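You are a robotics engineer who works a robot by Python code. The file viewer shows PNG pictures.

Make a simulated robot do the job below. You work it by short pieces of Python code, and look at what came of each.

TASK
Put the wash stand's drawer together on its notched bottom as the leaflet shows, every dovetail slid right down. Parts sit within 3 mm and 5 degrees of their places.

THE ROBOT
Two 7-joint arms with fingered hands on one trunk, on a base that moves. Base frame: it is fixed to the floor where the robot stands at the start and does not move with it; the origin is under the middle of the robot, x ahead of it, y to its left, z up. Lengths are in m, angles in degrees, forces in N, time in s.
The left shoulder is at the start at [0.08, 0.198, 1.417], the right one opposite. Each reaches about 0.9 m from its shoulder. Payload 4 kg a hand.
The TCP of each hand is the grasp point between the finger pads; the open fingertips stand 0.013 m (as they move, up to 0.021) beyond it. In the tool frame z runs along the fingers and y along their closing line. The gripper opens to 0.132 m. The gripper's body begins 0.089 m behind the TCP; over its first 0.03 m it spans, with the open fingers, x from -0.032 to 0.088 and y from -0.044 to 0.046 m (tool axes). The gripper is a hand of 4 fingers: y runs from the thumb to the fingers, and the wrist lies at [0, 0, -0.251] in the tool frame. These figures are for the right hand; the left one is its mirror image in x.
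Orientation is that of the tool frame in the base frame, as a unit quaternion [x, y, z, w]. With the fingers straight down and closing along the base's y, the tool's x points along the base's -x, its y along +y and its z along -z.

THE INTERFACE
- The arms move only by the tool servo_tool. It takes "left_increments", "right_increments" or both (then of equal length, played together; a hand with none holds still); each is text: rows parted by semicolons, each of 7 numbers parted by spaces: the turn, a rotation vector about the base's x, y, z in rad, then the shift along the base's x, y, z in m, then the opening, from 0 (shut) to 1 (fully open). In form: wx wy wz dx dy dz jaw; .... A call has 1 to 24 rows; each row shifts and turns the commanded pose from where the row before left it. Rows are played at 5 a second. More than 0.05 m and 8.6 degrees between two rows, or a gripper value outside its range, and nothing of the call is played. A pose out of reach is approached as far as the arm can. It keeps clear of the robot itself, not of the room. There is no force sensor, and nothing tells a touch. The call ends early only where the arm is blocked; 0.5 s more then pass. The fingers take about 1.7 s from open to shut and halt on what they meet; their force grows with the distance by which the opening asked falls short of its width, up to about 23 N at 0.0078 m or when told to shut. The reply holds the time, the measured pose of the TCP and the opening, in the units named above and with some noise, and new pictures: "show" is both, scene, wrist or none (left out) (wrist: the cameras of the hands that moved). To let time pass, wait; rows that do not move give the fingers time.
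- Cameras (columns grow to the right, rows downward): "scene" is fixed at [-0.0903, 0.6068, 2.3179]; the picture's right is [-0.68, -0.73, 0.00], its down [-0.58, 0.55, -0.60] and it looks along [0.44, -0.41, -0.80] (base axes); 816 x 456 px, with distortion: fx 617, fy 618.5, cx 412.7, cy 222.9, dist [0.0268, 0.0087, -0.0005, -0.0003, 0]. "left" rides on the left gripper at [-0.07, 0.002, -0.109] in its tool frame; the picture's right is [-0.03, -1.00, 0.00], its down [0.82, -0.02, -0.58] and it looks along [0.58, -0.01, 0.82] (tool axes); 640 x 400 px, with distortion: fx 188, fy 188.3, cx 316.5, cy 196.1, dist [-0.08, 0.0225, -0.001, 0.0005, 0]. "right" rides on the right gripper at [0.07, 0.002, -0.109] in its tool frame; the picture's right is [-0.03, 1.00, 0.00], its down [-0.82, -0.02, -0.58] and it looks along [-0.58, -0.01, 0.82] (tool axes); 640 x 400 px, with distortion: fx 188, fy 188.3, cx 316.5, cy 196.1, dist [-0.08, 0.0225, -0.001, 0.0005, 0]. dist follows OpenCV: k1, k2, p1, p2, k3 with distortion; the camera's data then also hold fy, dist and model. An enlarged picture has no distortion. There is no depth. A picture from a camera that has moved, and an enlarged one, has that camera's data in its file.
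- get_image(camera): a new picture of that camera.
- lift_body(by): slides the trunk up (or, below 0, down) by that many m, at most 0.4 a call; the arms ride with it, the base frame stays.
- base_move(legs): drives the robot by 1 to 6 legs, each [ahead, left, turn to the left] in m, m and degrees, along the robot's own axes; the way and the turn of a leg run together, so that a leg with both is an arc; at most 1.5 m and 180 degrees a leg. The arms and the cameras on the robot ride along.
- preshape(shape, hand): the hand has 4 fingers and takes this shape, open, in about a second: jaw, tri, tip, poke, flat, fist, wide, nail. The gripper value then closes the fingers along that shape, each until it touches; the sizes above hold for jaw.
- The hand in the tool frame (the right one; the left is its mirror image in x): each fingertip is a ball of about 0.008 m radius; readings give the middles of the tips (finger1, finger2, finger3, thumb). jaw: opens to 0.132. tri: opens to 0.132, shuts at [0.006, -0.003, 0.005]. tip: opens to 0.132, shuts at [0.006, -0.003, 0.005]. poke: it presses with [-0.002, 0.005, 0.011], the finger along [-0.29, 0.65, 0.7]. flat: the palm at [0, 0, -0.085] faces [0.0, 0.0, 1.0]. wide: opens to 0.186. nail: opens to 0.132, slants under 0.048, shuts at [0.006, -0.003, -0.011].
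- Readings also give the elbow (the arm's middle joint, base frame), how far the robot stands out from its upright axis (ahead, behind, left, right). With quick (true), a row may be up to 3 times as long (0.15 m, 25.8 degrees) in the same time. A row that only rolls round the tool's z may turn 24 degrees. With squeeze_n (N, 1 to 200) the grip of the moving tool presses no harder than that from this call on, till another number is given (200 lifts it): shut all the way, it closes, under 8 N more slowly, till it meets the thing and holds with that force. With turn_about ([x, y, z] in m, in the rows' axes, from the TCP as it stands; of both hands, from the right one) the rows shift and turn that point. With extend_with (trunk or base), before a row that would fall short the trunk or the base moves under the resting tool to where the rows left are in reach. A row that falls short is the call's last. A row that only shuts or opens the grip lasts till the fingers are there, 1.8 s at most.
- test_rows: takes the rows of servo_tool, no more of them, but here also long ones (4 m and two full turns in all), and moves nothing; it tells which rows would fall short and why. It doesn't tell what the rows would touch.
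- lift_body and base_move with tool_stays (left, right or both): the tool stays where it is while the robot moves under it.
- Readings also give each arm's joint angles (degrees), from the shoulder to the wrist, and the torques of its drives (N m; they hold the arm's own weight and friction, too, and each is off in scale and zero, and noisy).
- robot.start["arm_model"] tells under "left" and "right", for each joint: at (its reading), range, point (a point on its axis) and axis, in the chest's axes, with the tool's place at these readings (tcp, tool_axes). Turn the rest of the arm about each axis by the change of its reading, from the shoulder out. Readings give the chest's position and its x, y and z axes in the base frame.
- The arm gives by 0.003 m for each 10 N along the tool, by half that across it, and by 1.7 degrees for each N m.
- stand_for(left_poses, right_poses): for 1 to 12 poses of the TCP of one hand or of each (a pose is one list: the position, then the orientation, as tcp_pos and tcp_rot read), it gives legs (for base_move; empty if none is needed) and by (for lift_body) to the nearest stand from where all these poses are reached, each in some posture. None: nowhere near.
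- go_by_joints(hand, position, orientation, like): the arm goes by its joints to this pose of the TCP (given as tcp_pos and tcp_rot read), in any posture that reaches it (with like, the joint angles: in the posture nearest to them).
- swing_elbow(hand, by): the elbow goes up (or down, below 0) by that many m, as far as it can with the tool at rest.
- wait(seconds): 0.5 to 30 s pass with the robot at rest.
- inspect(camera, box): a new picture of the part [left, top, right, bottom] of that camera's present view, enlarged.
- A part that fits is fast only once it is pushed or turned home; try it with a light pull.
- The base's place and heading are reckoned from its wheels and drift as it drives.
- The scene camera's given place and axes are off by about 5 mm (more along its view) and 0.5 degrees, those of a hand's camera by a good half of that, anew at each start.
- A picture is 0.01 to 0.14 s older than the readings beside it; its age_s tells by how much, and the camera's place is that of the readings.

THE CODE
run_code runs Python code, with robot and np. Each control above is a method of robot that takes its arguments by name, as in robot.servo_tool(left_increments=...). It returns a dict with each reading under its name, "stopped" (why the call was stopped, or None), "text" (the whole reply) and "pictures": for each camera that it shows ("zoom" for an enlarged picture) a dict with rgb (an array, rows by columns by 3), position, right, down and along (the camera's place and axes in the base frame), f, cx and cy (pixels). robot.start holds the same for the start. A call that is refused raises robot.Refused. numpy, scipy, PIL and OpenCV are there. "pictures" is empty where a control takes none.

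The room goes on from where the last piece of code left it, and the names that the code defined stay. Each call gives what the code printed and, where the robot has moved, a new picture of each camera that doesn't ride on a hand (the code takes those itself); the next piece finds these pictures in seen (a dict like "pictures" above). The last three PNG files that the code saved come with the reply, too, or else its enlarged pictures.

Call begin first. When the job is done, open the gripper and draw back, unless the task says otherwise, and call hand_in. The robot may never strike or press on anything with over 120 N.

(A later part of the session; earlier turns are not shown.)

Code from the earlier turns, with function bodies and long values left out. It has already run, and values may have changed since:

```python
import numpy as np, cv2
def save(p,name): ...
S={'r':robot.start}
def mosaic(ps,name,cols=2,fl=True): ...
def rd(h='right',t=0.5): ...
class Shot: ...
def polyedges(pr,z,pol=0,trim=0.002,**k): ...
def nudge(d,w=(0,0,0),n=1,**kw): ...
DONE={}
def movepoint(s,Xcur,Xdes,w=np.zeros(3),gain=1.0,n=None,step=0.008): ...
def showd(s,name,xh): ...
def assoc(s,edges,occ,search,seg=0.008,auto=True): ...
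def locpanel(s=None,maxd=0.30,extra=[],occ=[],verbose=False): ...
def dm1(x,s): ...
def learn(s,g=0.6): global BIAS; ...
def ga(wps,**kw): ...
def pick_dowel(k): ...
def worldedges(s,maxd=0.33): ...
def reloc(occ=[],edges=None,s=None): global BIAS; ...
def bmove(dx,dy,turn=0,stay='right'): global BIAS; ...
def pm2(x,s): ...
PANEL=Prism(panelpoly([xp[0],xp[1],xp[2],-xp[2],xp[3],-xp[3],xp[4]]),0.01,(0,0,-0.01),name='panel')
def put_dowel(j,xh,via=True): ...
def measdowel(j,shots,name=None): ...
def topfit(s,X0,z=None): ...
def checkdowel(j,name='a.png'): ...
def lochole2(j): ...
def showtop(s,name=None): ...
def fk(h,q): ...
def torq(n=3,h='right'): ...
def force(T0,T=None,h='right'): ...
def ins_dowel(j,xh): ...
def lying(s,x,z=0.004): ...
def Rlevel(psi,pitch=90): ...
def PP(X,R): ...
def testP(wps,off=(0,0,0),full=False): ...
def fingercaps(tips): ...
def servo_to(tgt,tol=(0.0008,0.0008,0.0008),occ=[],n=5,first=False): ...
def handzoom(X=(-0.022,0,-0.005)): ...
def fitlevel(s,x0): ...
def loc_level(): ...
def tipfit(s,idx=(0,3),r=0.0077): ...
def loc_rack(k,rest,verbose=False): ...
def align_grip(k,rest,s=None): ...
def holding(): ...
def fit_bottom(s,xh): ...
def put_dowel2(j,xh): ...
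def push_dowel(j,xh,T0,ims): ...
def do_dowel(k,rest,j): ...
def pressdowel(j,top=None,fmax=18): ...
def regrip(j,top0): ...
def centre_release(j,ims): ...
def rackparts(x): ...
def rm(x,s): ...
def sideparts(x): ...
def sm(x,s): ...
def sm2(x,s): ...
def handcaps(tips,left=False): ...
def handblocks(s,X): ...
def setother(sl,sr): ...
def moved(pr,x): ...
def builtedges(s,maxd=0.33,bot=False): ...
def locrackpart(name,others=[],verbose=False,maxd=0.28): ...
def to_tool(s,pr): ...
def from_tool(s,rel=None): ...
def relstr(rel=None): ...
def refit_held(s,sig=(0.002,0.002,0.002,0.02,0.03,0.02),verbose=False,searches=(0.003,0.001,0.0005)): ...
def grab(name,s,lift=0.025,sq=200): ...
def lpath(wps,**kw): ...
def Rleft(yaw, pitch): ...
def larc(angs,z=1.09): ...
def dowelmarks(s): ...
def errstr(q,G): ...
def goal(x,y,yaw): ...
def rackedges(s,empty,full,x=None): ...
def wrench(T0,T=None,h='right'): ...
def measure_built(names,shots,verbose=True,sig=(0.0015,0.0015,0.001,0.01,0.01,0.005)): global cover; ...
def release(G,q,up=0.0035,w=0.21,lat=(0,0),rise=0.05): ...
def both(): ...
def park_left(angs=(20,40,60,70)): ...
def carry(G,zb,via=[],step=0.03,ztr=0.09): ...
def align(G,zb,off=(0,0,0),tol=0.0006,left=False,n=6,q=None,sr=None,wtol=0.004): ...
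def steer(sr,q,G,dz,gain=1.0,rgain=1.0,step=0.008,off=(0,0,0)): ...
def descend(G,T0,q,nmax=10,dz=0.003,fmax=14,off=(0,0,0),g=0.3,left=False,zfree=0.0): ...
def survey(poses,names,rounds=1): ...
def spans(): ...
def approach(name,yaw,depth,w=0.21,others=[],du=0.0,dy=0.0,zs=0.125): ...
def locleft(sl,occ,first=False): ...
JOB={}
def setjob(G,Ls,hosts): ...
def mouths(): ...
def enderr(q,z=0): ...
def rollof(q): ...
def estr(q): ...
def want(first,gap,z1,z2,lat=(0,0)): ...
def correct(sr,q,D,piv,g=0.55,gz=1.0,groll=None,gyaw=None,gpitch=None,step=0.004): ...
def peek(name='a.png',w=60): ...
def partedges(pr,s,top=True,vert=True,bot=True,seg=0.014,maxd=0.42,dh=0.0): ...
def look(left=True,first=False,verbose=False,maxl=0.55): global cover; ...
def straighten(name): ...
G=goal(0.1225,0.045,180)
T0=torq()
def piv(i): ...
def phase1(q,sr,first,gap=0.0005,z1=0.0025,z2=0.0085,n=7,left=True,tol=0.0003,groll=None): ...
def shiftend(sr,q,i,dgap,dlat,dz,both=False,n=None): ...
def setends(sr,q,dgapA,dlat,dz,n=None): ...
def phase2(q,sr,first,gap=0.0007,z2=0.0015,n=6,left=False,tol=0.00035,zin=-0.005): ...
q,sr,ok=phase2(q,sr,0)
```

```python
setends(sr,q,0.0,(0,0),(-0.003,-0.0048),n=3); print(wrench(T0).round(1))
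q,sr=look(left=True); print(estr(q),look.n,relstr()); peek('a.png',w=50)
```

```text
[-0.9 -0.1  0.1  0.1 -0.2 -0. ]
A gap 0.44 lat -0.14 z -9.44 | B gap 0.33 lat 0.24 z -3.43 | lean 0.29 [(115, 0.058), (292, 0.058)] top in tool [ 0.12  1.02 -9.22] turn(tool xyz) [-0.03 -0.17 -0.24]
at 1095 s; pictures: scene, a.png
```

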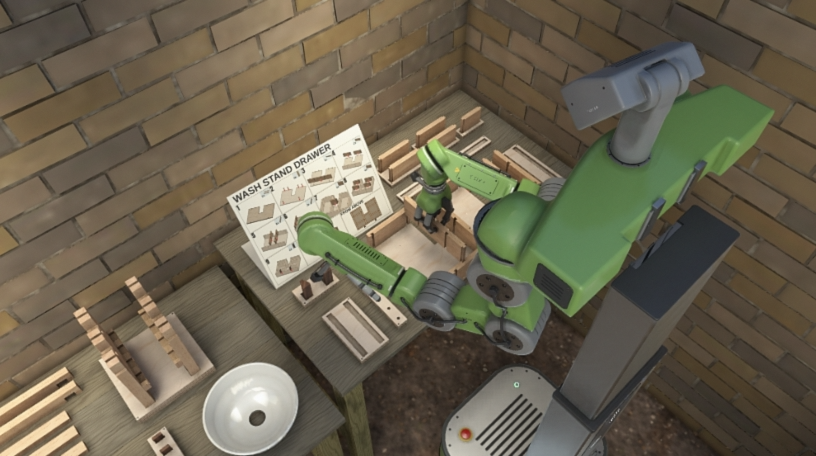

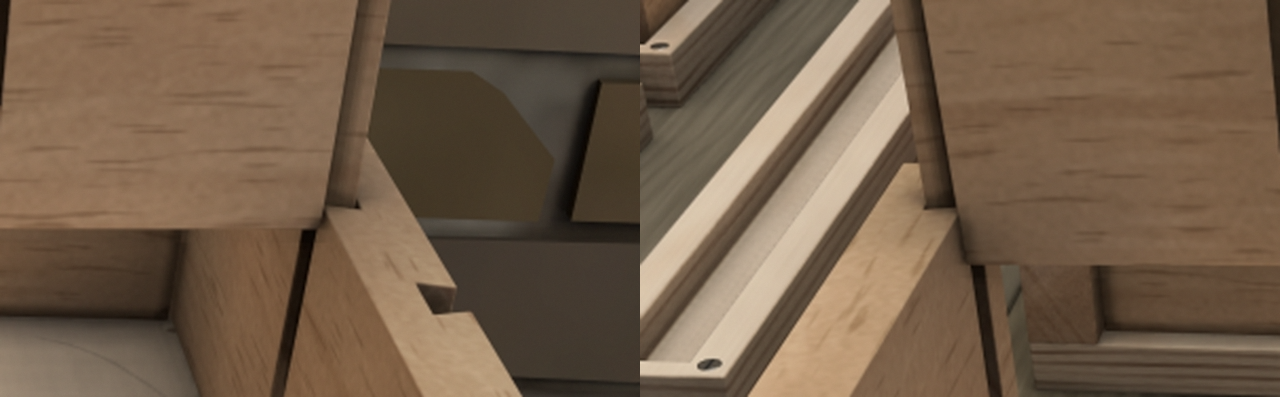

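```python
def slide(q,sr,off=(0,0,0),big=0.010,fhome=12):
    G=JOB['G']; e=enderr(q); zm=e[:,2].min()-0.001
    setends(sr,q,0,(0,0),(zm-e[0,2],(zm-e[1,2])*0.9) if e[0,2]<e[1,2] else ((zm-e[0,2])*0.9,zm-e[1,2]),n=3); W=wrench(T0); q,sr=look(left=False); print(estr(q),W.round(1))
    while q.t[2]>0.0045:
        z0=q.t[2]; dz=min(big,q.t[2]-0.0025); q,sr=descend(G,T0,q,nmax=1,dz=dz,fmax=8,g=0.45,off=off)
        if z0-q.t[2]<dz*0.4-0.0005: print('stuck'); return q,sr,False
    q,sr=descend(G,T0,q,nmax=6,dz=0.0025,fmax=fhome,g=0.3,off=off)
    return q,sr,q.t[2]<0.0007
q,sr,ok=slide(q,sr); print(ok,estr(q)); peek('a.png',w=70)
```

```text
A gap -0.46 lat -0.36 z -10.06 | B gap 1.15 lat -0.11 z -8.66 | lean 0.27 [ 0.2  0.3  0.2 -0.   0.2 -0. ]
top [ 0.51 -1.04 51.76] turn [ 0.86  0.28 -0.2 ] W [ 0.6  1.8  0.9 -0.1  0.2 -0. ] slip 9.2
top [ 0.25 -0.43 40.79] turn [ 0.31 -0.23 -0.21] W [-0.1  1.5  0.1 -0.1  0.1 -0. ] slip 9.2
top [-0.1  -0.56 31.61] turn [ 0.4  -0.29 -0.19] W [ 0.9  2.4  0.8  0.   0.2 -0. ] slip 9.2
top [ 0.36 -0.21 20.63] turn [ 0.01 -0.19 -0.18] W [-0.8  0.3  0.3  0.1 -0.  -0. ] slip 9.1
top [ 0.22 -0.22 12.03] turn [ 0.08 -0.26 -0.13] W [-0.3  0.2  0.2  0.1 -0.1 -0. ] slip 9.1
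top [-0.04 -0.15  2.17] turn [-0.01 -0.32 -0.12] W [ 2.   0.1  1.6  0.   0.  -0. ] slip 9.1
top [ 0.38 -0.18  0.05] turn [-0.05  0.03 -0.11] W [-0.1 -0.   2.8  0.   0.1 -0. ] slip 9.2
top [ 0.36 -0.18  0.04] turn [-0.03  0.03 -0.12] W [-1.7 -0.5  5.8  0.   0.  -0. ] slip 9.3
top [ 0.39 -0.15  0.06] turn [-0.09  0.01 -0.11] W [-4.1 -1.7 11.6  0.  -0.1 -0. ] slip 9.6
True A gap 0.17 lat 0.03 z -69.95 | B gap 0.52 lat 0.26 z -69.92 | lean -0.09
at 1118 s; pictures: scene, a.png
```

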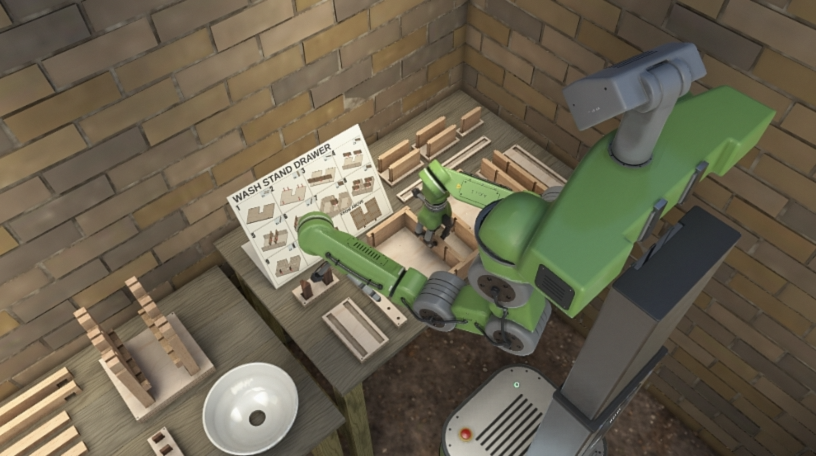

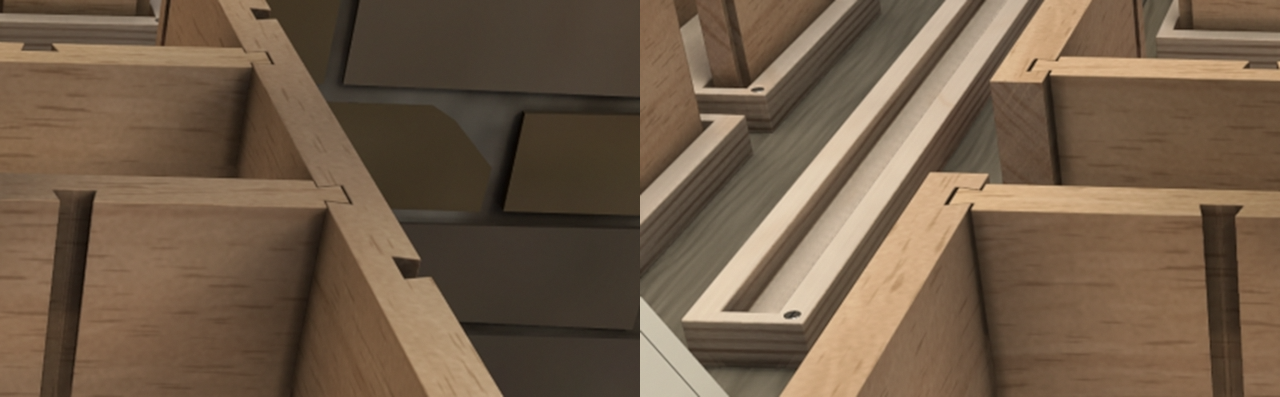

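```python
release(G,q,up=0.003,w=0.21,lat=(0,0),rise=0.05)
def survey2(poses,names,extra=[]):
    shots=list(extra)
    for k in names: straighten(k)
    for pos,yaw in poses:
        ga([(pos,yaw)],astep=8); s=Shot()
        assoc(s,polyedges(PANEL,0.01,seg=0.014,maxd=0.33)+sum([partedges(p,s,bot=False,maxd=0.35) for k,p in DONE.items() if not k.startswith('dowel')],[]),list(DONE.values()),0.001)
        s.live=False; shots.append(s)
    measure_built(names,shots,sig=(0.001,0.001,0.0002,0.0005,0.0005,0.004)); learn(shots[-1])
    for k in names: straighten(k)
    return shots
sh=survey2([((0.19,0.10,0.17),180),((0.15,-0.02,0.17),120),((0.12,-0.10,0.17),60),((0.07,-0.13,0.17),0)],['front','back0','back1','side2','side3']); spans()
mosaic([{'rgb':s.full['rgb']} if isinstance(s.full,dict) else s.full for s in sh],'a.png')
```

```text
front bottom [-0.47  0.05  0.05] turn [-0.02  0.    0.05] ends [-0.3  0.   0.1] [-0.6  0.  -0. ] sd [0.07 0.05 0.08] [0.02 0.03 0.02]
back0 bottom [-0.24  0.3   0.21] turn [-0.03 -0.01 -0.2 ] ends [0.  0.3 0.2] [-0.5  0.3  0.3] sd [0.07 0.04 0.08] [0.02 0.03 0.02]
back1 bottom [-0.26 -0.32  0.25] turn [-0.    0.01 -0.16] ends [-0.  -0.3  0.2] [-0.5 -0.3  0.3] sd [0.07 0.05 0.08] [0.03 0.03 0.03]
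side2 bottom [-0.38  0.27  0.2 ] turn [ 0.   -0.    0.05] ends [-0.4  0.2  0.2] [-0.4  0.4  0.2] sd [0.06 0.04 0.07] [0.02 0.02 0.02]
side3 bottom [-0.51 -0.11  0.18] turn [ 0.01 -0.01 -0.08] ends [-0.5 -0.3  0.2] [-0.5  0.   0.2] sd [0.06 0.04 0.06] [0.03 0.02 0.02]
[(207, 0.046), (236, 0.036), (197, 0.039), (108, 0.064)]
outer R span-245 top/bottom [np.float64(-0.18), np.float64(-0.18)] front groove [-0.3   0.07  0.  ] back groove [-0.48  0.33  0.  ]
inner R span-245 top/bottom [np.float64(0.38), np.float64(0.38)] front groove [-0.42  0.07  0.  ] back groove [-0.04  0.33  0.  ]
inner L span-245 top/bottom [np.float64(0.08), np.float64(0.08)] front groove [-0.51  0.07  0.  ] back groove [-0.42 -0.32 -0.  ]
outer L span-245 top/bottom [np.float64(0.56), np.float64(0.56)] front groove [-0.63  0.07  0.  ] back groove [-0.07 -0.32 -0.  ]
at 1130 s; pictures: scene, a.png
```

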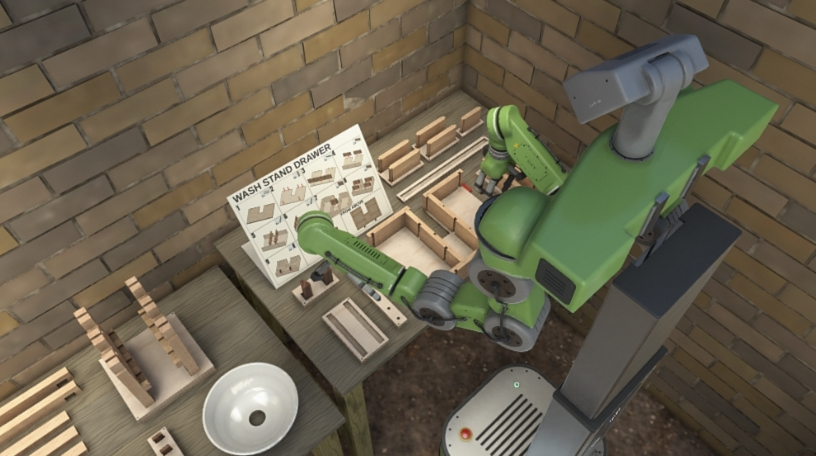

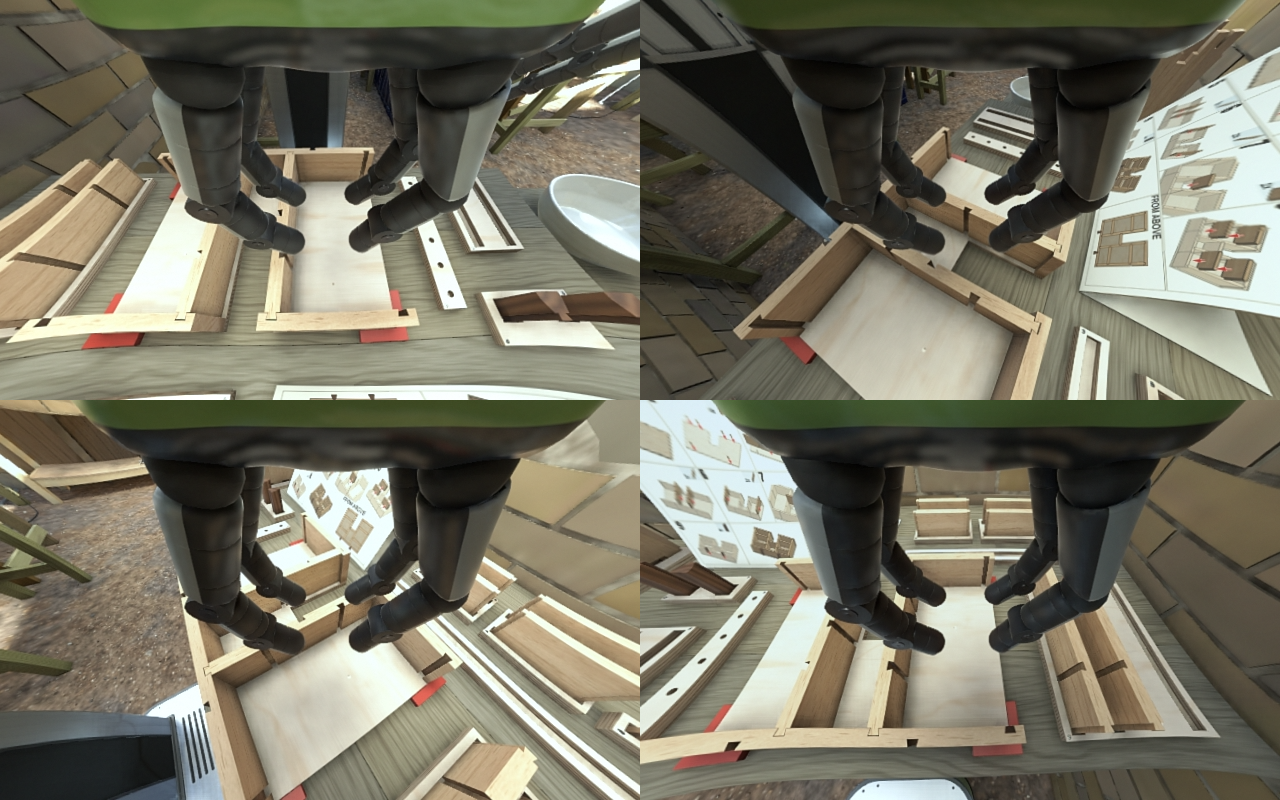

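```python
s=approach('side0',0,0.0135,w=0.175,others=['side1'],dy=0.0004,zs=0.14)
save(s.full,'a.png')
```

```text
hover (array([ 1.21547568, -0.72122283,  0.82822575]), array([-0.28694149,  0.1966444 ,  0.18013141])) 75 [0.08 0.11 0.09] w 0.023
  above (tool) [ -0.45   1.67 -25.69]
  above (tool) [ -1.27  -0.08 -25.32]
  grip err (tool) [-1.66  0.72 -1.3 ] [ 0.16 -0.07  0.18] 66 F [-0.3  0.1  0.4]
  grip err (tool) [-0.03 -0.31  0.09] [ 0.08 -0.05  0.15] 67 F [ 0.1 -0.1  0.1]
at 1142 s; pictures: scene, a.png
```

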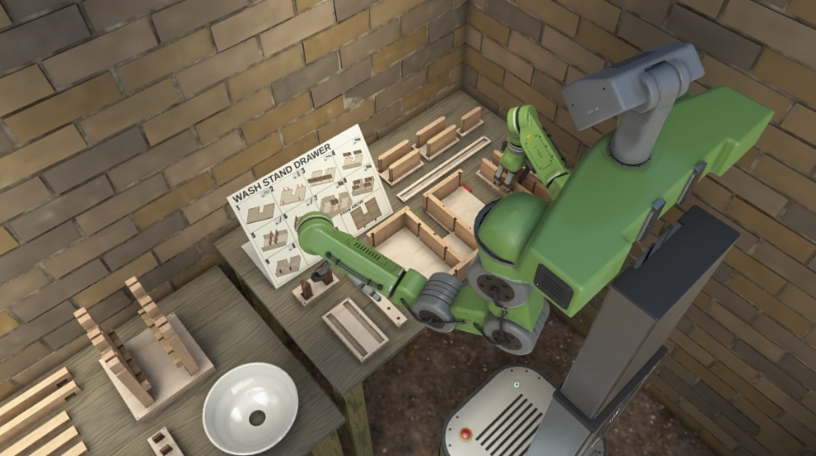

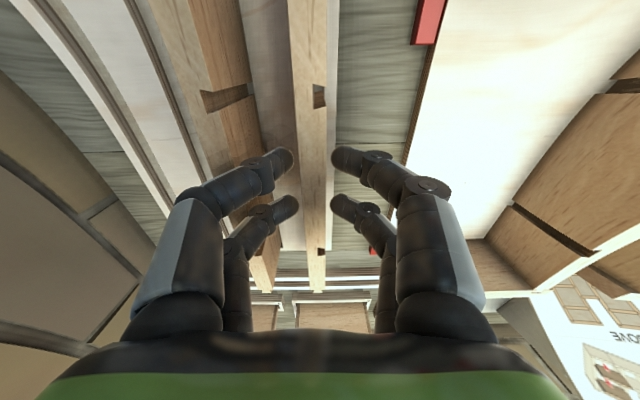

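```python
s=grab('side0',s)
G=goal(0.1225,-0.1725,0); setjob(G,0.2292,['front','back0'])
carry(G,0.086,ztr=0.095)
T0=torq(); q,sr=look(left=True,maxl=0.62); learn(sr); print(estr(q),look.n,(look.sd*1000).round(2)); print(errstr(q,G)); print(relstr())
save(sr.full,'b.png'); peek('a.png',w=60)
```

```text
before top in tool [ 0.72  1.02 -8.59] turn(tool xyz) [0.08 0.05 0.15]
0.0113 [[0.0179, 0.0135, 0.0047], [-0.0175, 0.0129, 0.0056], [-0.0187, -0.0123, 0.0043], [0.0181, -0.0113, 0.0043]]
F [ 0.2  0.2 -1.4]
F [ 0.1  0.  -1.9]
n 61 inl 59 med 0.042 x [ 0.14  0.14 -0.95 13.88  0.42 10.36] sd [0.04 0.04 0.08 1.15 0.78 0.29]
after top in tool [ 0.84  1.64 -9.54] turn(tool xyz) [0.87 0.07 0.75]
A gap 4.09 lat -1.22 z 15.54 | B gap -3.27 lat -0.60 z 16.18 | lean 0.17 [(116, 0.035), (454, 0.073)] [0.03 0.06 0.04 1.05 0.38 0.37 0.07]
bottom [ 3.29 -0.69 85.86] turn [-0.17 -0.16  0.22] ends [ 3.3 -1.2 85.5] [ 3.3 -0.2 86.2]
top in tool [ 0.58  1.48 -9.51] turn(tool xyz) [0.74 0.04 0.39]
at 1154 s; pictures: scene, b.png, a.png
```

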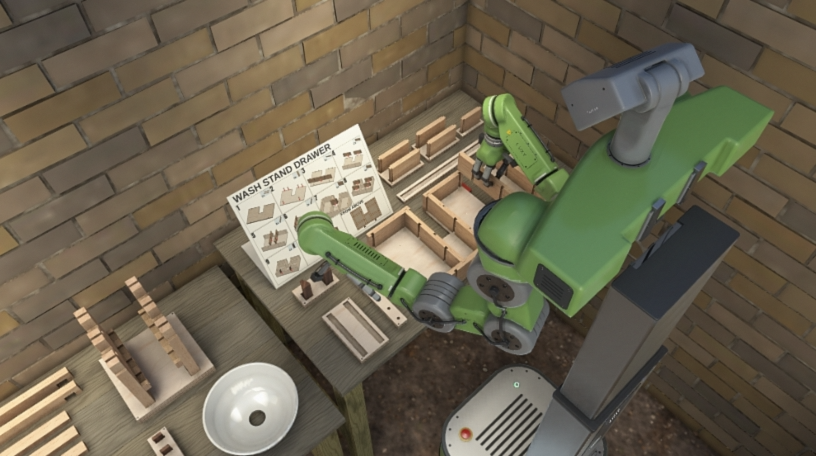

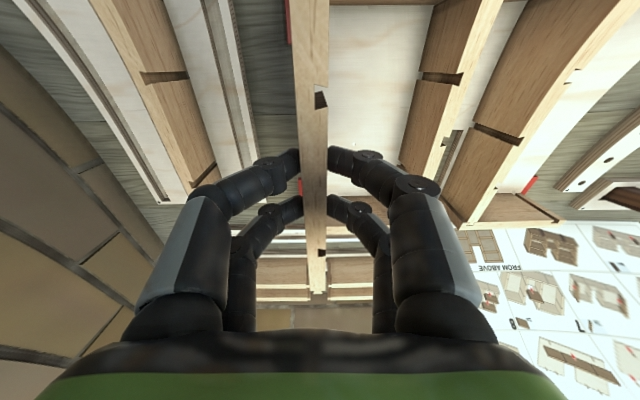

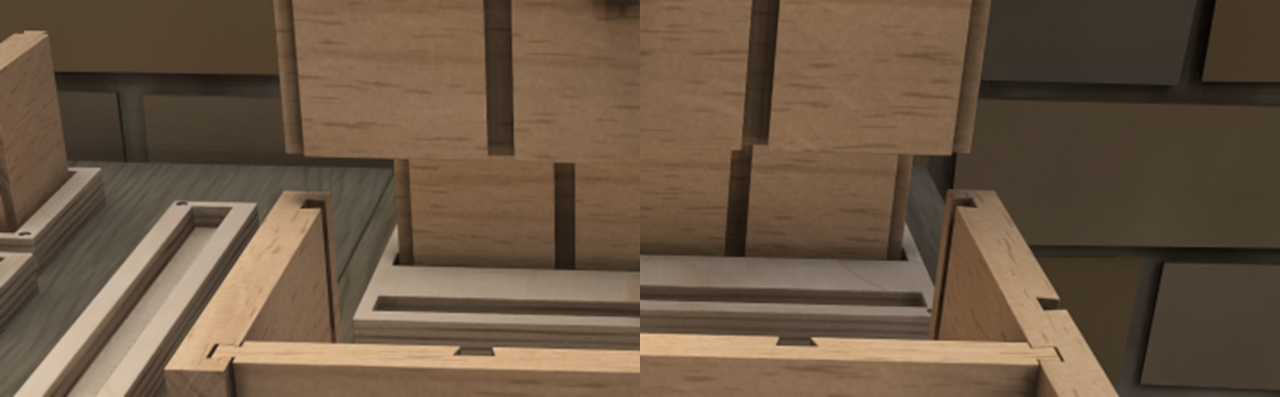

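```python
def enter_first(q,sr,first,tries=4,tilt=0.0065,gap=0.0009,drop=0.0042):
    for t in range(tries):
        q,sr,ok=phase1(q,sr,first,gap=gap,z1=0.0018,z2=0.0018+tilt,n=6,left=False,tol=0.0004)
        e=enderr(q)[first]
        shiftend(sr,q,first,0.3*(gap-e[0]),-0.4*e[1],-(e[2]+drop-0.0015),both=True,n=3); W=wrench(T0)
        q,sr=look(left=False); print('drop1',estr(q),W[:3].round(1),relstr())
        e=enderr(q)[first]
        if e[2]<-0.0007: return q,sr,True
        nudge((0,0,0.0042),n=2); q,sr=look(left=False); print('lift',estr(q))
    return q,sr,False
def enter_second(q,sr,first,tries=4,gap=0.0007,zin=-0.005):
    j=1-first
    for t in range(tries):
        q,sr,ok=phase2(q,sr,first,gap=gap,zin=zin)
        e=enderr(q); dz=[0,0]; dz[j]=-(e[j,2]+0.003); dz[first]=-0.002; dl=[0,0]; dl[j]=-0.4*e[j,1]
        setends(sr,q,0,dl,dz,n=3); W=wrench(T0)
        q,sr=look(left=False); print('drop2',estr(q),W[:3].round(1),relstr())
        if enderr(q)[j,2]<-0.0008: return q,sr,True
        setends(sr,q,0,(0,0),(-dz[0]*0.8,-dz[1]*0.8),n=2); q,sr=look(left=False); print('lift',estr(q))
    return q,sr,False
q,sr,ok=enter_first(q,sr,1,tries=2); print(ok); peek('a.png',w=40)
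```

```text
p1 A gap -0.00 lat 1.45 z 8.78 | B gap 0.91 lat 2.27 z 2.86 | lean -0.10 [(123, 0.031)]
p1 A gap 0.41 lat 0.76 z 8.69 | B gap 0.50 lat 1.55 z 2.87 | lean -0.14 [(122, 0.028)]
p1 A gap 0.03 lat -0.26 z 7.76 | B gap 0.85 lat 1.17 z 2.81 | lean -0.48 [(118, 0.024)]
p1 A gap -0.08 lat -1.36 z 7.45 | B gap 1.00 lat 0.10 z 0.81 | lean -0.12 [(121, 0.026)]
p1 A gap -0.47 lat 0.28 z 8.18 | B gap 1.40 lat -0.28 z 1.31 | lean -0.15 [(123, 0.023)]
drop1 A gap 0.21 lat 0.28 z 4.87 | B gap 0.72 lat -0.01 z -1.94 | lean -0.27 [ 0.7 -0.  -0. ] top in tool [ 0.66  1.17 -9.49] turn(tool xyz) [ 0.06 -0.19  0.15]
True
at 1162 s; pictures: scene, a.png
```

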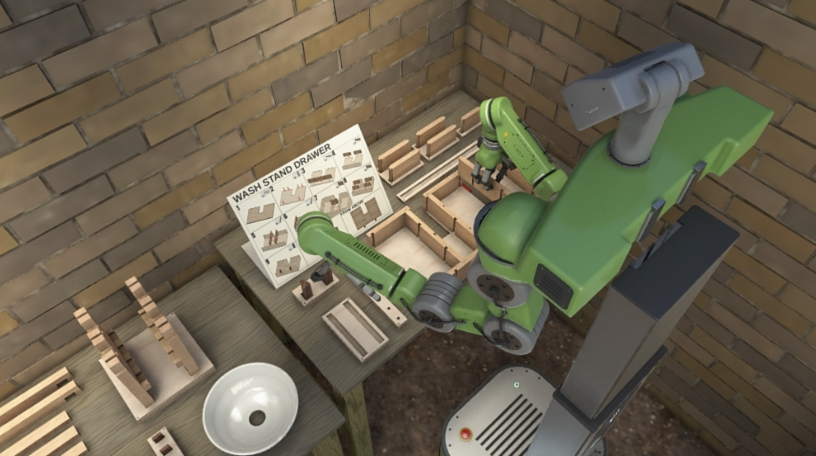

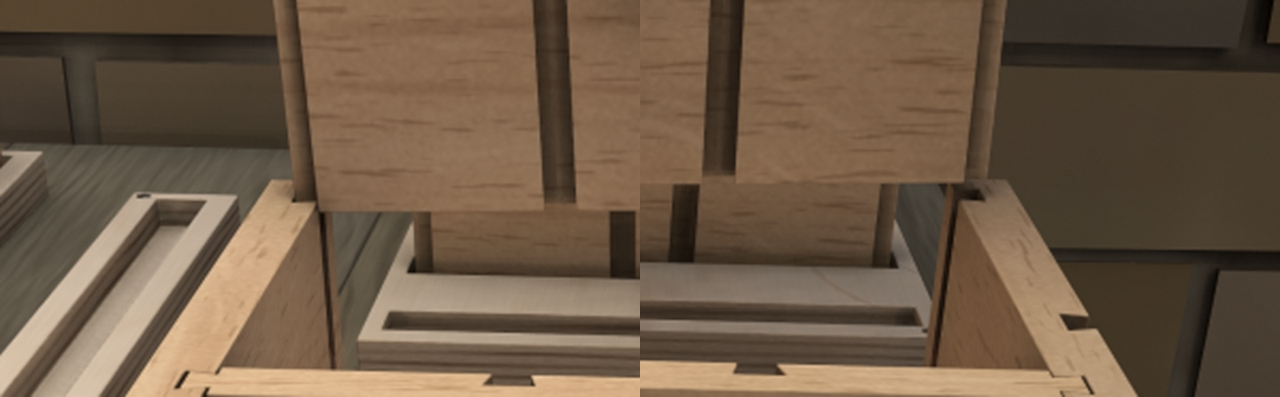

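```python
q,sr,ok=enter_second(q,sr,1,tries=2); print(ok); peek('a.png',w=40)
```

```text
p2 A gap 0.05 lat 0.51 z 3.34 | B gap 0.86 lat 0.04 z -2.78 | lean -0.35 [ 0.1 -0.1 -0.3]
p2 A gap 1.01 lat 0.67 z 2.15 | B gap -0.08 lat 0.16 z -4.51 | lean -0.34 [ 0.1 -0.  -0.1]
p2 A gap 0.69 lat 0.77 z 2.02 | B gap 0.23 lat 0.18 z -4.67 | lean -0.36 [-0.7  0.1 -0.3]
p2 A gap 0.44 lat -0.72 z 1.33 | B gap 0.45 lat 0.09 z -4.35 | lean -0.67 [ 0.3  0.1 -0.2]
p2 A gap 0.80 lat 0.22 z 1.08 | B gap 0.10 lat 0.16 z -4.59 | lean -0.49 [ 0.4 -0.3 -0.2]
drop2 A gap 0.56 lat 0.13 z -2.60 | B gap 0.31 lat -0.04 z -7.38 | lean -0.56 [-0.1  0.4 -0. ] top in tool [ 0.8   1.11 -9.53] turn(tool xyz) [-0.18 -0.12  0.5 ]
True
at 1174 s; pictures: scene, a.png
```

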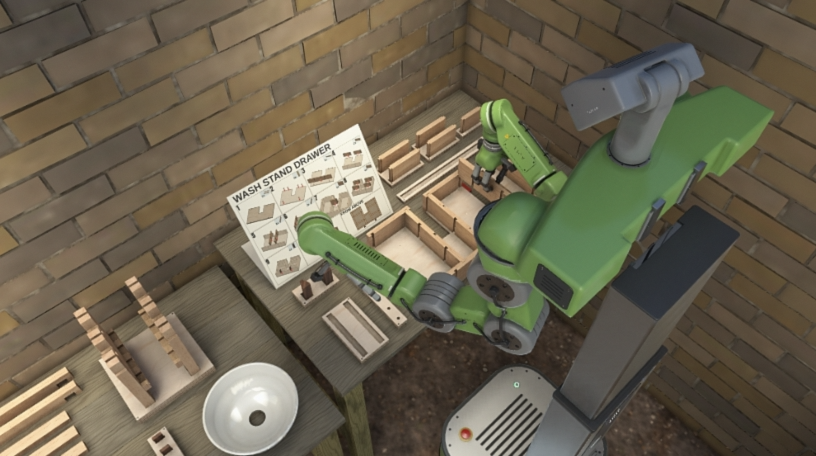

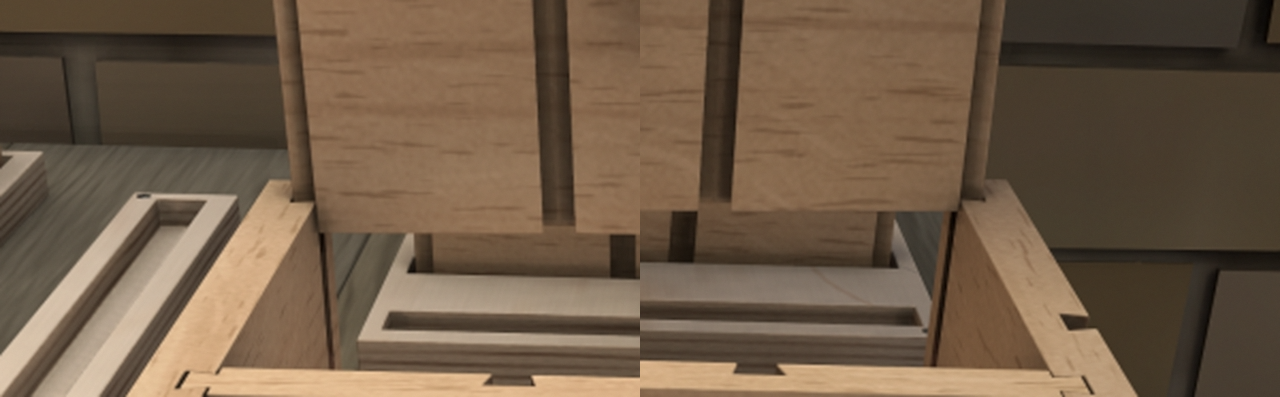

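```python
q,sr,ok=slide(q,sr,off=(-0.0003,0.0002,0)); print(ok,estr(q)); peek('a.png',w=50)
```

```text
A gap 0.22 lat 0.16 z -6.94 | B gap 0.60 lat -0.14 z -7.29 | lean -1.58 [ 0.6  1.3  1.1 -0.1  0.1 -0. ]
top [ 0.01 -1.11 53.13] turn [1.17 0.37 0.01] W [ 1.8  1.   1.5  0.   0.6 -0. ] slip 9.6
top [-0.42  0.17 41.22] turn [ 0.17 -0.15  0.06] W [ 1.2 -1.4  0.   0.1  0.3 -0. ] slip 9.4
top [-0.56 -0.13 31.9 ] turn [ 0.41 -0.11  0.04] W [ 2.4 -0.2 -0.   0.   0.5  0. ] slip 9.5
top [-0.91 -0.08 23.13] turn [ 0.19 -0.25  0.05] W [ 2.9 -0.2  0.5  0.   0.5  0. ] slip 9.6
top [-0.36  0.04 12.85] turn [ 0.21 -0.03  0.06] W [ 1.7  1.5  0.2 -0.   0.5 -0. ] slip 9.6
top [0.3  0.34 2.59] turn [-0.01  0.06  0.08] W [ 1.  -0.4 -0.2 -0.   0.6 -0. ] slip 9.5
top [ 0.05  0.38 -0.12] turn [-0.04  0.05  0.03] W [ 2.6 -0.6  1.3  0.   0.6 -0. ] slip 9.6
top [ 0.05  0.45 -0.15] turn [-0.07  0.05  0.02] W [ 0.5 -2.4  5.5  0.1  0.5  0. ] slip 9.8
top [0.15 0.26 0.01] turn [-0.09  0.11  0.09] W [ 0.2 -1.6  9.1  0.   0.5  0. ] slip 10.0
True A gap 0.82 lat -0.10 z -69.76 | B gap 0.00 lat -0.02 z -70.21 | lean 0.09
at 1197 s; pictures: scene, a.png
```

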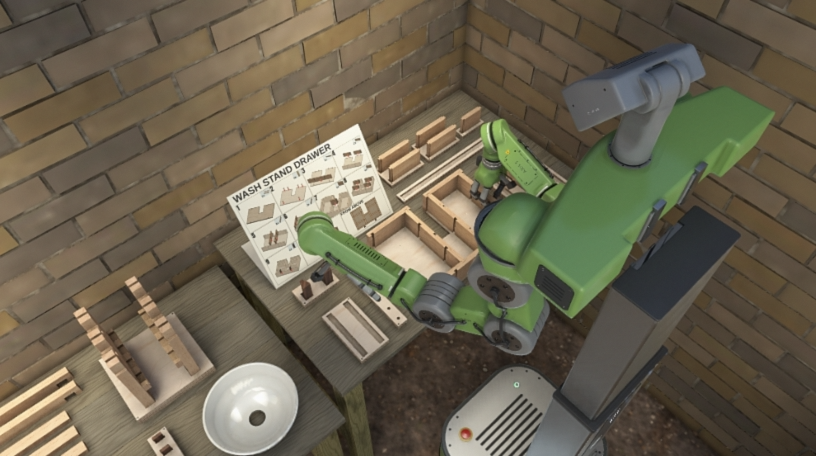

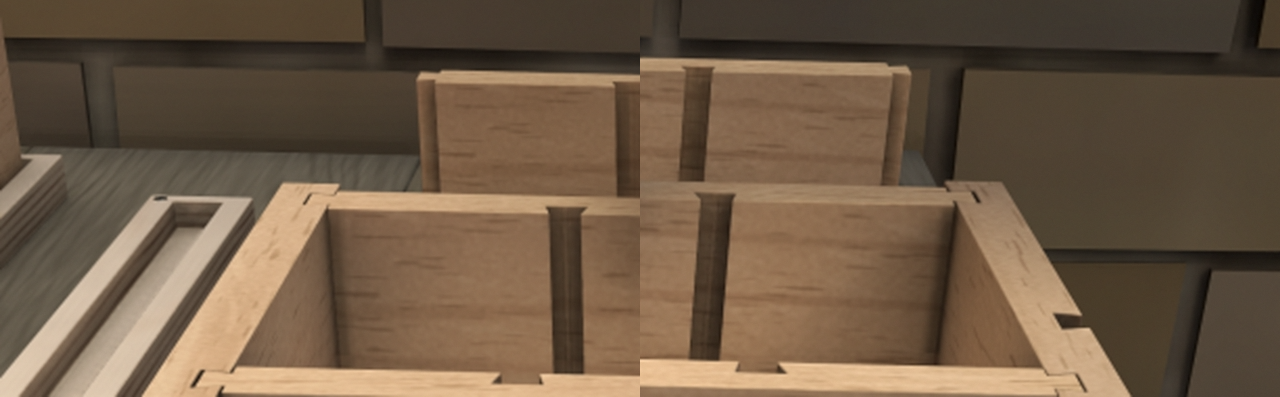

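```python
release(G,q,up=0.003,w=0.2,lat=(0,0),rise=0.05)
lpath([((0.12,0.36,0.18),Rleft(90,22))])
s=approach('side1',0,0.014,w=0.2,others=[],zs=0.14)
save(s.full,'a.png')
```

```text
hover (array([ 3.75664391, -0.6550431 ,  5.11009924]), array([-0.0945483 ,  0.30521678,  0.12691618])) 49 [0.11 0.14 0.16] w 0.0266
  above (tool) [ -0.17   1.51 -25.38]
  above (tool) [ -0.16   1.51 -25.36]
  above (tool) [  0.16   0.01 -24.79]
  grip err (tool) [-0.67 -1.22  0.02] [-0.03 -0.31  0.12] 47 F [-0.3  0.1  0.5]
  grip err (tool) [-0.21  0.02 -0.23] [-0.08 -0.34  0.09] 47 F [-0.2  0.1  0.4]
at 1212 s; pictures: scene, a.png
```

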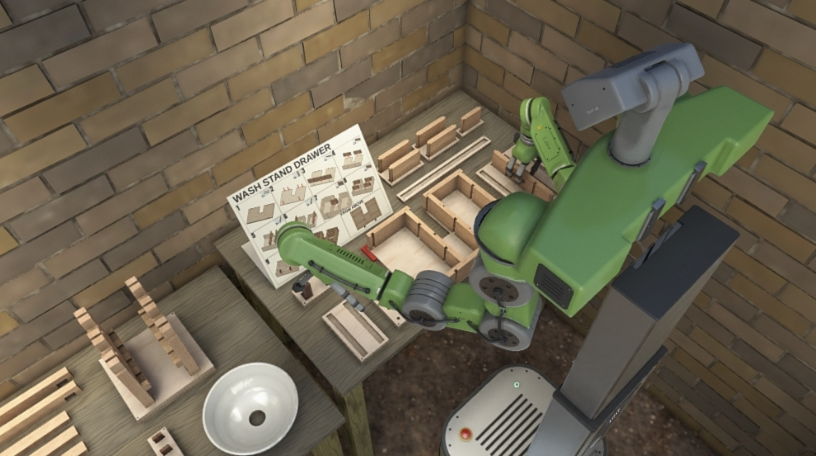

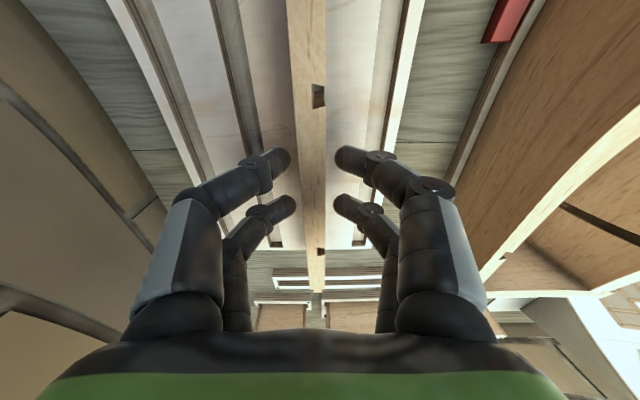

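```python
s=grab('side1',s)
G=goal(0.1225,0.1725,180); setjob(G,0.2292,['back1','front'])
print(testP([((0.1225,-0.3,0.16),0),((0.1225,-0.1,0.16),0),((0.1225,-0.05,0.16),60),((0.1225,0.0,0.16),120),((0.1225,0.045,0.16),180),((0.1225,0.1725,0.16),180),((0.1225,0.1725,0.055),180)]))
carry(G,0.088,via=[(0.1225,-0.1,0),(0.1225,-0.05,60),(0.1225,0.0,120),(0.1225,0.045,180)],ztr=0.099)
rd(); print(S['r']['right_joint angles'])
T0=torq(); q,sr=look(left=True,first=True); learn(sr); print(estr(q),look.n,(look.sd*1000).round(2)); print(errstr(q,G)); print(relstr())
save(sr.full,'b.png'); peek('a.png',w=90)
```

```text
before top in tool [ 0.86  0.67 -8.78] turn(tool xyz) [-0.08  0.34  0.09]
0.0111 [[0.0181, 0.014, 0.0042], [-0.0182, 0.0136, 0.0036], [-0.017, -0.0111, 0.0045], [0.0191, -0.0102, 0.0042]]
F [ 0.3 -0.1 -1.7]
F [ 0.4 -0.1 -2.3]
n 60 inl 60 med 0.043 x [-0.25  1.17 -1.02 24.87 -7.35  6.5 ] sd [0.06 0.04 0.1  1.27 0.95 0.29]
after top in tool [ 0.86  2.71 -9.79] turn(tool xyz) [ 1.34 -0.08  0.47]
every row is in reach
[-38.4, 10.9, 50.5, 39.6, 133.9, 126.8, -96.4]
A gap 0.37 lat -1.44 z 15.61 | B gap 1.19 lat -1.57 z 15.44 | lean -1.13 [(115, 0.036), (204, 0.053)] [0.04 0.06 0.05 0.93 0.41 0.4  0.05]
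bottom [ 0.06  1.4  85.52] turn [-1.13 -0.04 -0.13] ends [ 0.1  1.1 85.6] [ 0.1  1.7 85.4]
top in tool [ 0.89  2.   -9.76] turn(tool xyz) [ 0.03 -0.09  0.5 ]
at 1233 s; pictures: scene, b.png, a.png
```

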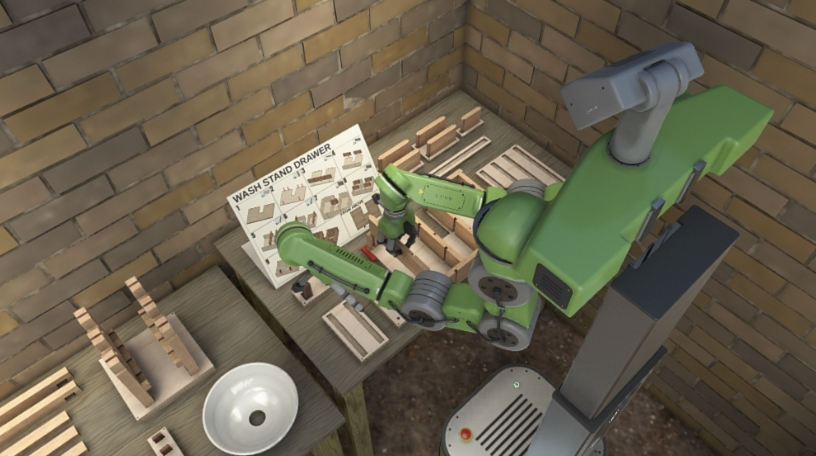

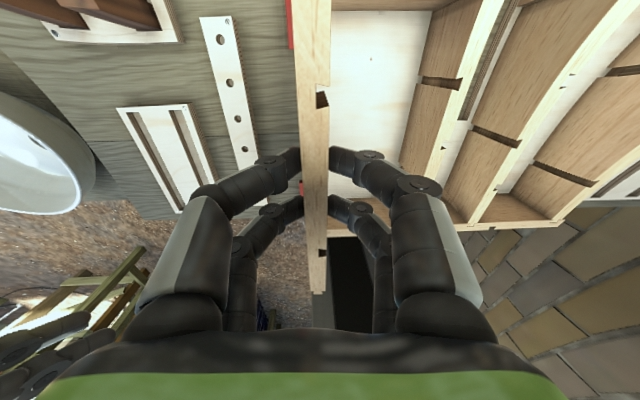

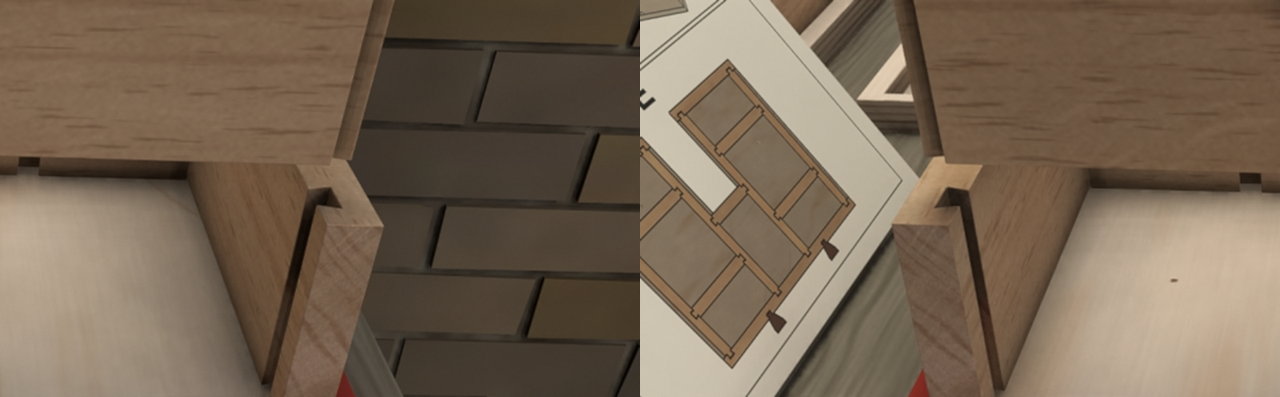

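```python
q,sr,ok=enter_first(q,sr,0,tries=2); print(ok); peek('a.png',w=50)
```

```text
p1 A gap 1.69 lat -1.06 z 3.15 | B gap -0.07 lat -1.06 z 8.59 | lean -0.16 [(115, 0.022)]
p1 A gap 1.34 lat -0.98 z 2.35 | B gap 0.29 lat -0.96 z 7.79 | lean -0.15 [(115, 0.021)]
p1 A gap 0.51 lat 0.73 z 2.32 | B gap 1.11 lat 0.67 z 7.81 | lean -0.18 [(116, 0.021)]
p1 A gap 1.31 lat -0.60 z 2.19 | B gap 0.36 lat -0.67 z 9.40 | lean 0.11 [(116, 0.024)]
p1 A gap 1.29 lat -0.62 z 2.17 | B gap 0.38 lat -0.68 z 9.38 | lean 0.10 [(116, 0.025)]
p1 A gap 0.69 lat 0.41 z 0.80 | B gap 0.98 lat 0.31 z 8.08 | lean 0.10 [(117, 0.022)]
drop1 A gap -0.01 lat -0.00 z -2.45 | B gap 1.66 lat 0.90 z 4.05 | lean -0.19 [-1.1 -0.7  0.1] top in tool [ 0.91  1.96 -9.78] turn(tool xyz) [ 0.14 -0.19  0.37]
True
at 1242 s; pictures: scene, a.png
```

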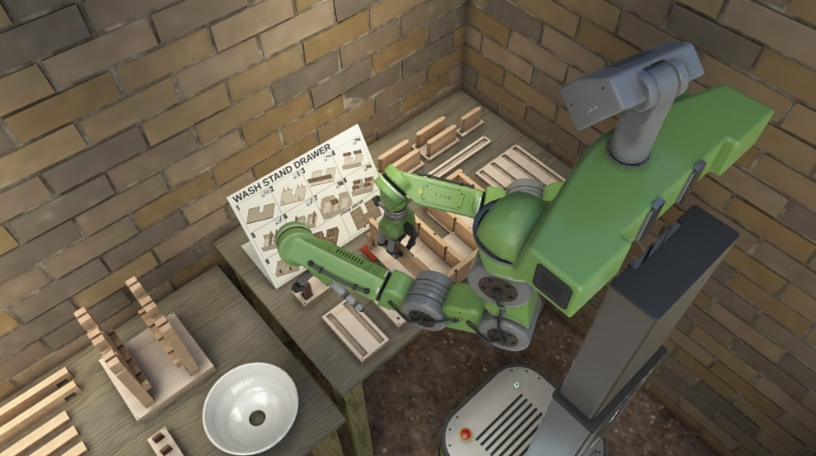

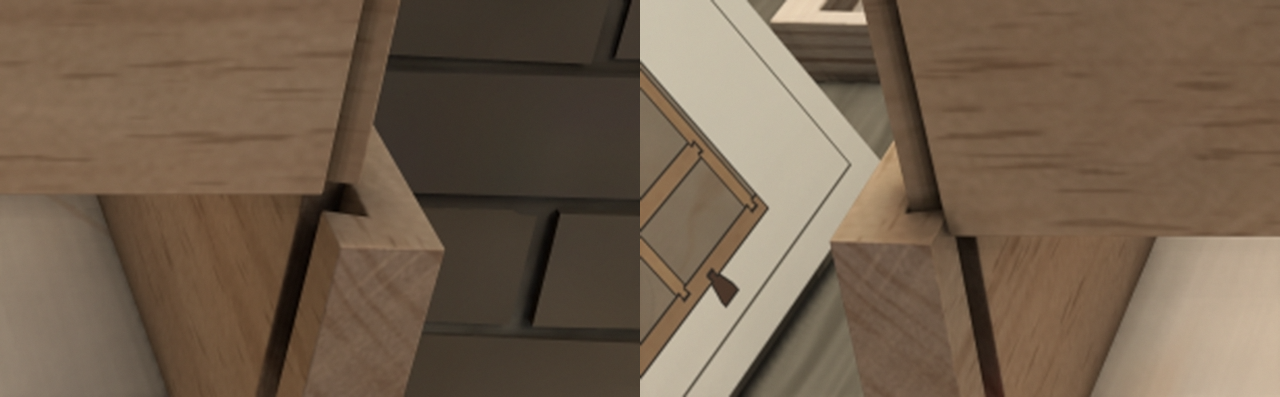

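```python
q,sr,ok=enter_second(q,sr,0,tries=2,gap=0.0008); print(ok); peek('a.png',w=50)
```

```text
p2 A gap 0.72 lat -0.11 z -3.53 | B gap 0.90 lat 0.77 z 2.20 | lean -0.27 [-0.7 -0.2  0.1]
p2 A gap 0.20 lat 0.01 z -3.74 | B gap 1.42 lat 0.31 z 1.60 | lean -0.47 [-0.1  0.3 -0.1]
p2 A gap 0.43 lat -0.27 z -3.94 | B gap 1.19 lat -0.64 z 1.22 | lean -0.77 [-0.5 -0.4  0. ]
p2 A gap 0.87 lat -0.18 z -4.56 | B gap 0.77 lat -0.55 z 1.42 | lean -0.54 [-0.9 -0.7  0.3]
p2 A gap 0.86 lat -0.12 z -4.54 | B gap 0.78 lat -0.62 z 1.45 | lean -0.53 [-0.5 -0.6  0.1]
p2 A gap 0.45 lat -0.02 z -5.51 | B gap 1.22 lat 0.24 z 1.54 | lean -0.09 [-1.4 -0.8  0.2]
drop2 A gap 0.93 lat -0.17 z -7.22 | B gap 0.68 lat 0.00 z -2.67 | lean -0.06 [-0.8 -0.1  0. ] top in tool [ 0.92  1.93 -9.66] turn(tool xyz) [0.01 0.07 0.54]
True
at 1256 s; pictures: scene, a.png
```

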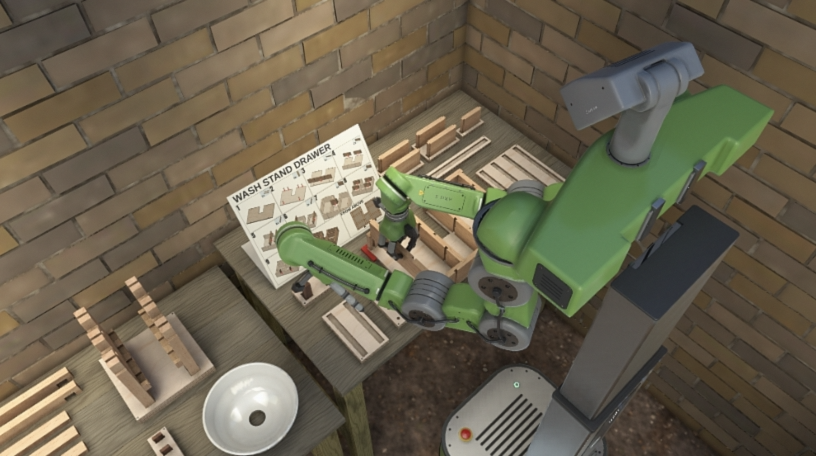

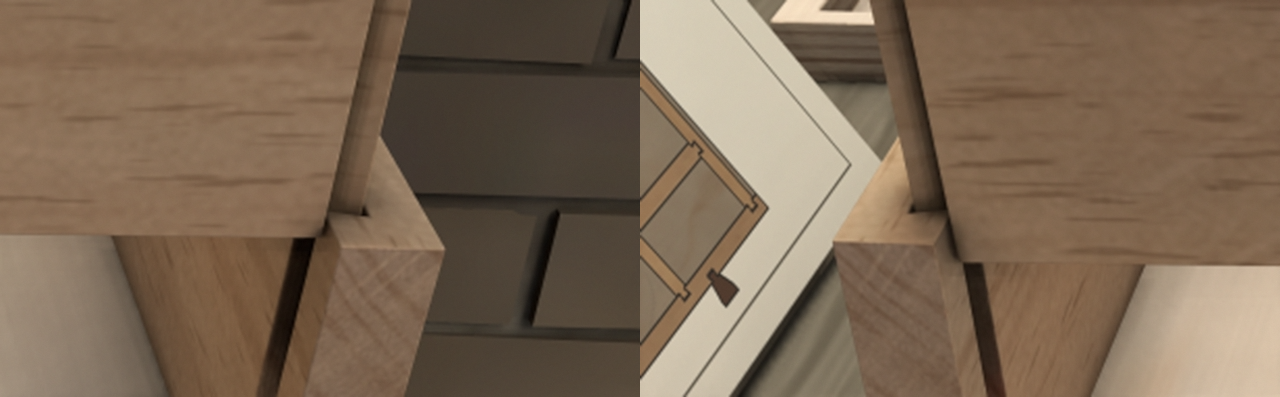

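```python
q,sr,ok=slide(q,sr,off=(-0.0002,-0.0001,0)); print(ok,estr(q)); peek('a.png',w=70)
```

```text
A gap 1.25 lat -0.11 z -8.39 | B gap 0.31 lat 0.04 z -8.26 | lean -0.26 [ 0.1  0.2  0.7 -0.  -0.1  0. ]
top [-0.09  0.39 51.27] turn [-0.38  0.28 -0.09] W [-0.  -0.4 -0.1 -0.  -0.   0. ] slip 9.7
top [-0.16 -0.32 43.07] turn [ 0.34  0.54 -0.07] W [ 1.   1.9  0.9 -0.1  0.1 -0. ] slip 9.7
top [-0.37 -0.21 32.42] turn [ 0.16  0.33 -0.05] W [ 0.6  1.5  0.3 -0.1  0.  -0. ] slip 9.7
top [-0.27 -0.29 21.65] turn [ 0.22  0.41 -0.09] W [ 1.2  2.2  1.5 -0.1  0.  -0. ] slip 9.8
top [-0.49 -0.03 13.11] turn [-0.04 -0.12 -0.08] W [-1.1 -0.8  0.3  0.1 -0.2 -0. ] slip 9.7
top [-0.88 -0.25  3.55] turn [ 0.1  -0.2  -0.07] W [ 0.8  1.4  1.3  0.  -0.1 -0. ] slip 9.8
top [-0.49 -0.11  0.11] turn [ 0.   -0.   -0.11] W [-0.6 -0.4  1.2  0.  -0.1  0. ] slip 9.7
top [-0.69 -0.07  0.15] turn [ 0.04 -0.02 -0.11] W [ 0.2 -1.9  5.5  0.  -0.1  0. ] slip 9.9
top [-0.74 -0.03  0.19] turn [ 0.01 -0.05 -0.11] W [-0.6 -3.4  9.4  0.1 -0.1  0. ] slip 10.1
True A gap 1.11 lat -0.06 z -69.70 | B gap 0.45 lat -0.13 z -69.91 | lean 0.01
at 1280 s; pictures: scene, a.png
```

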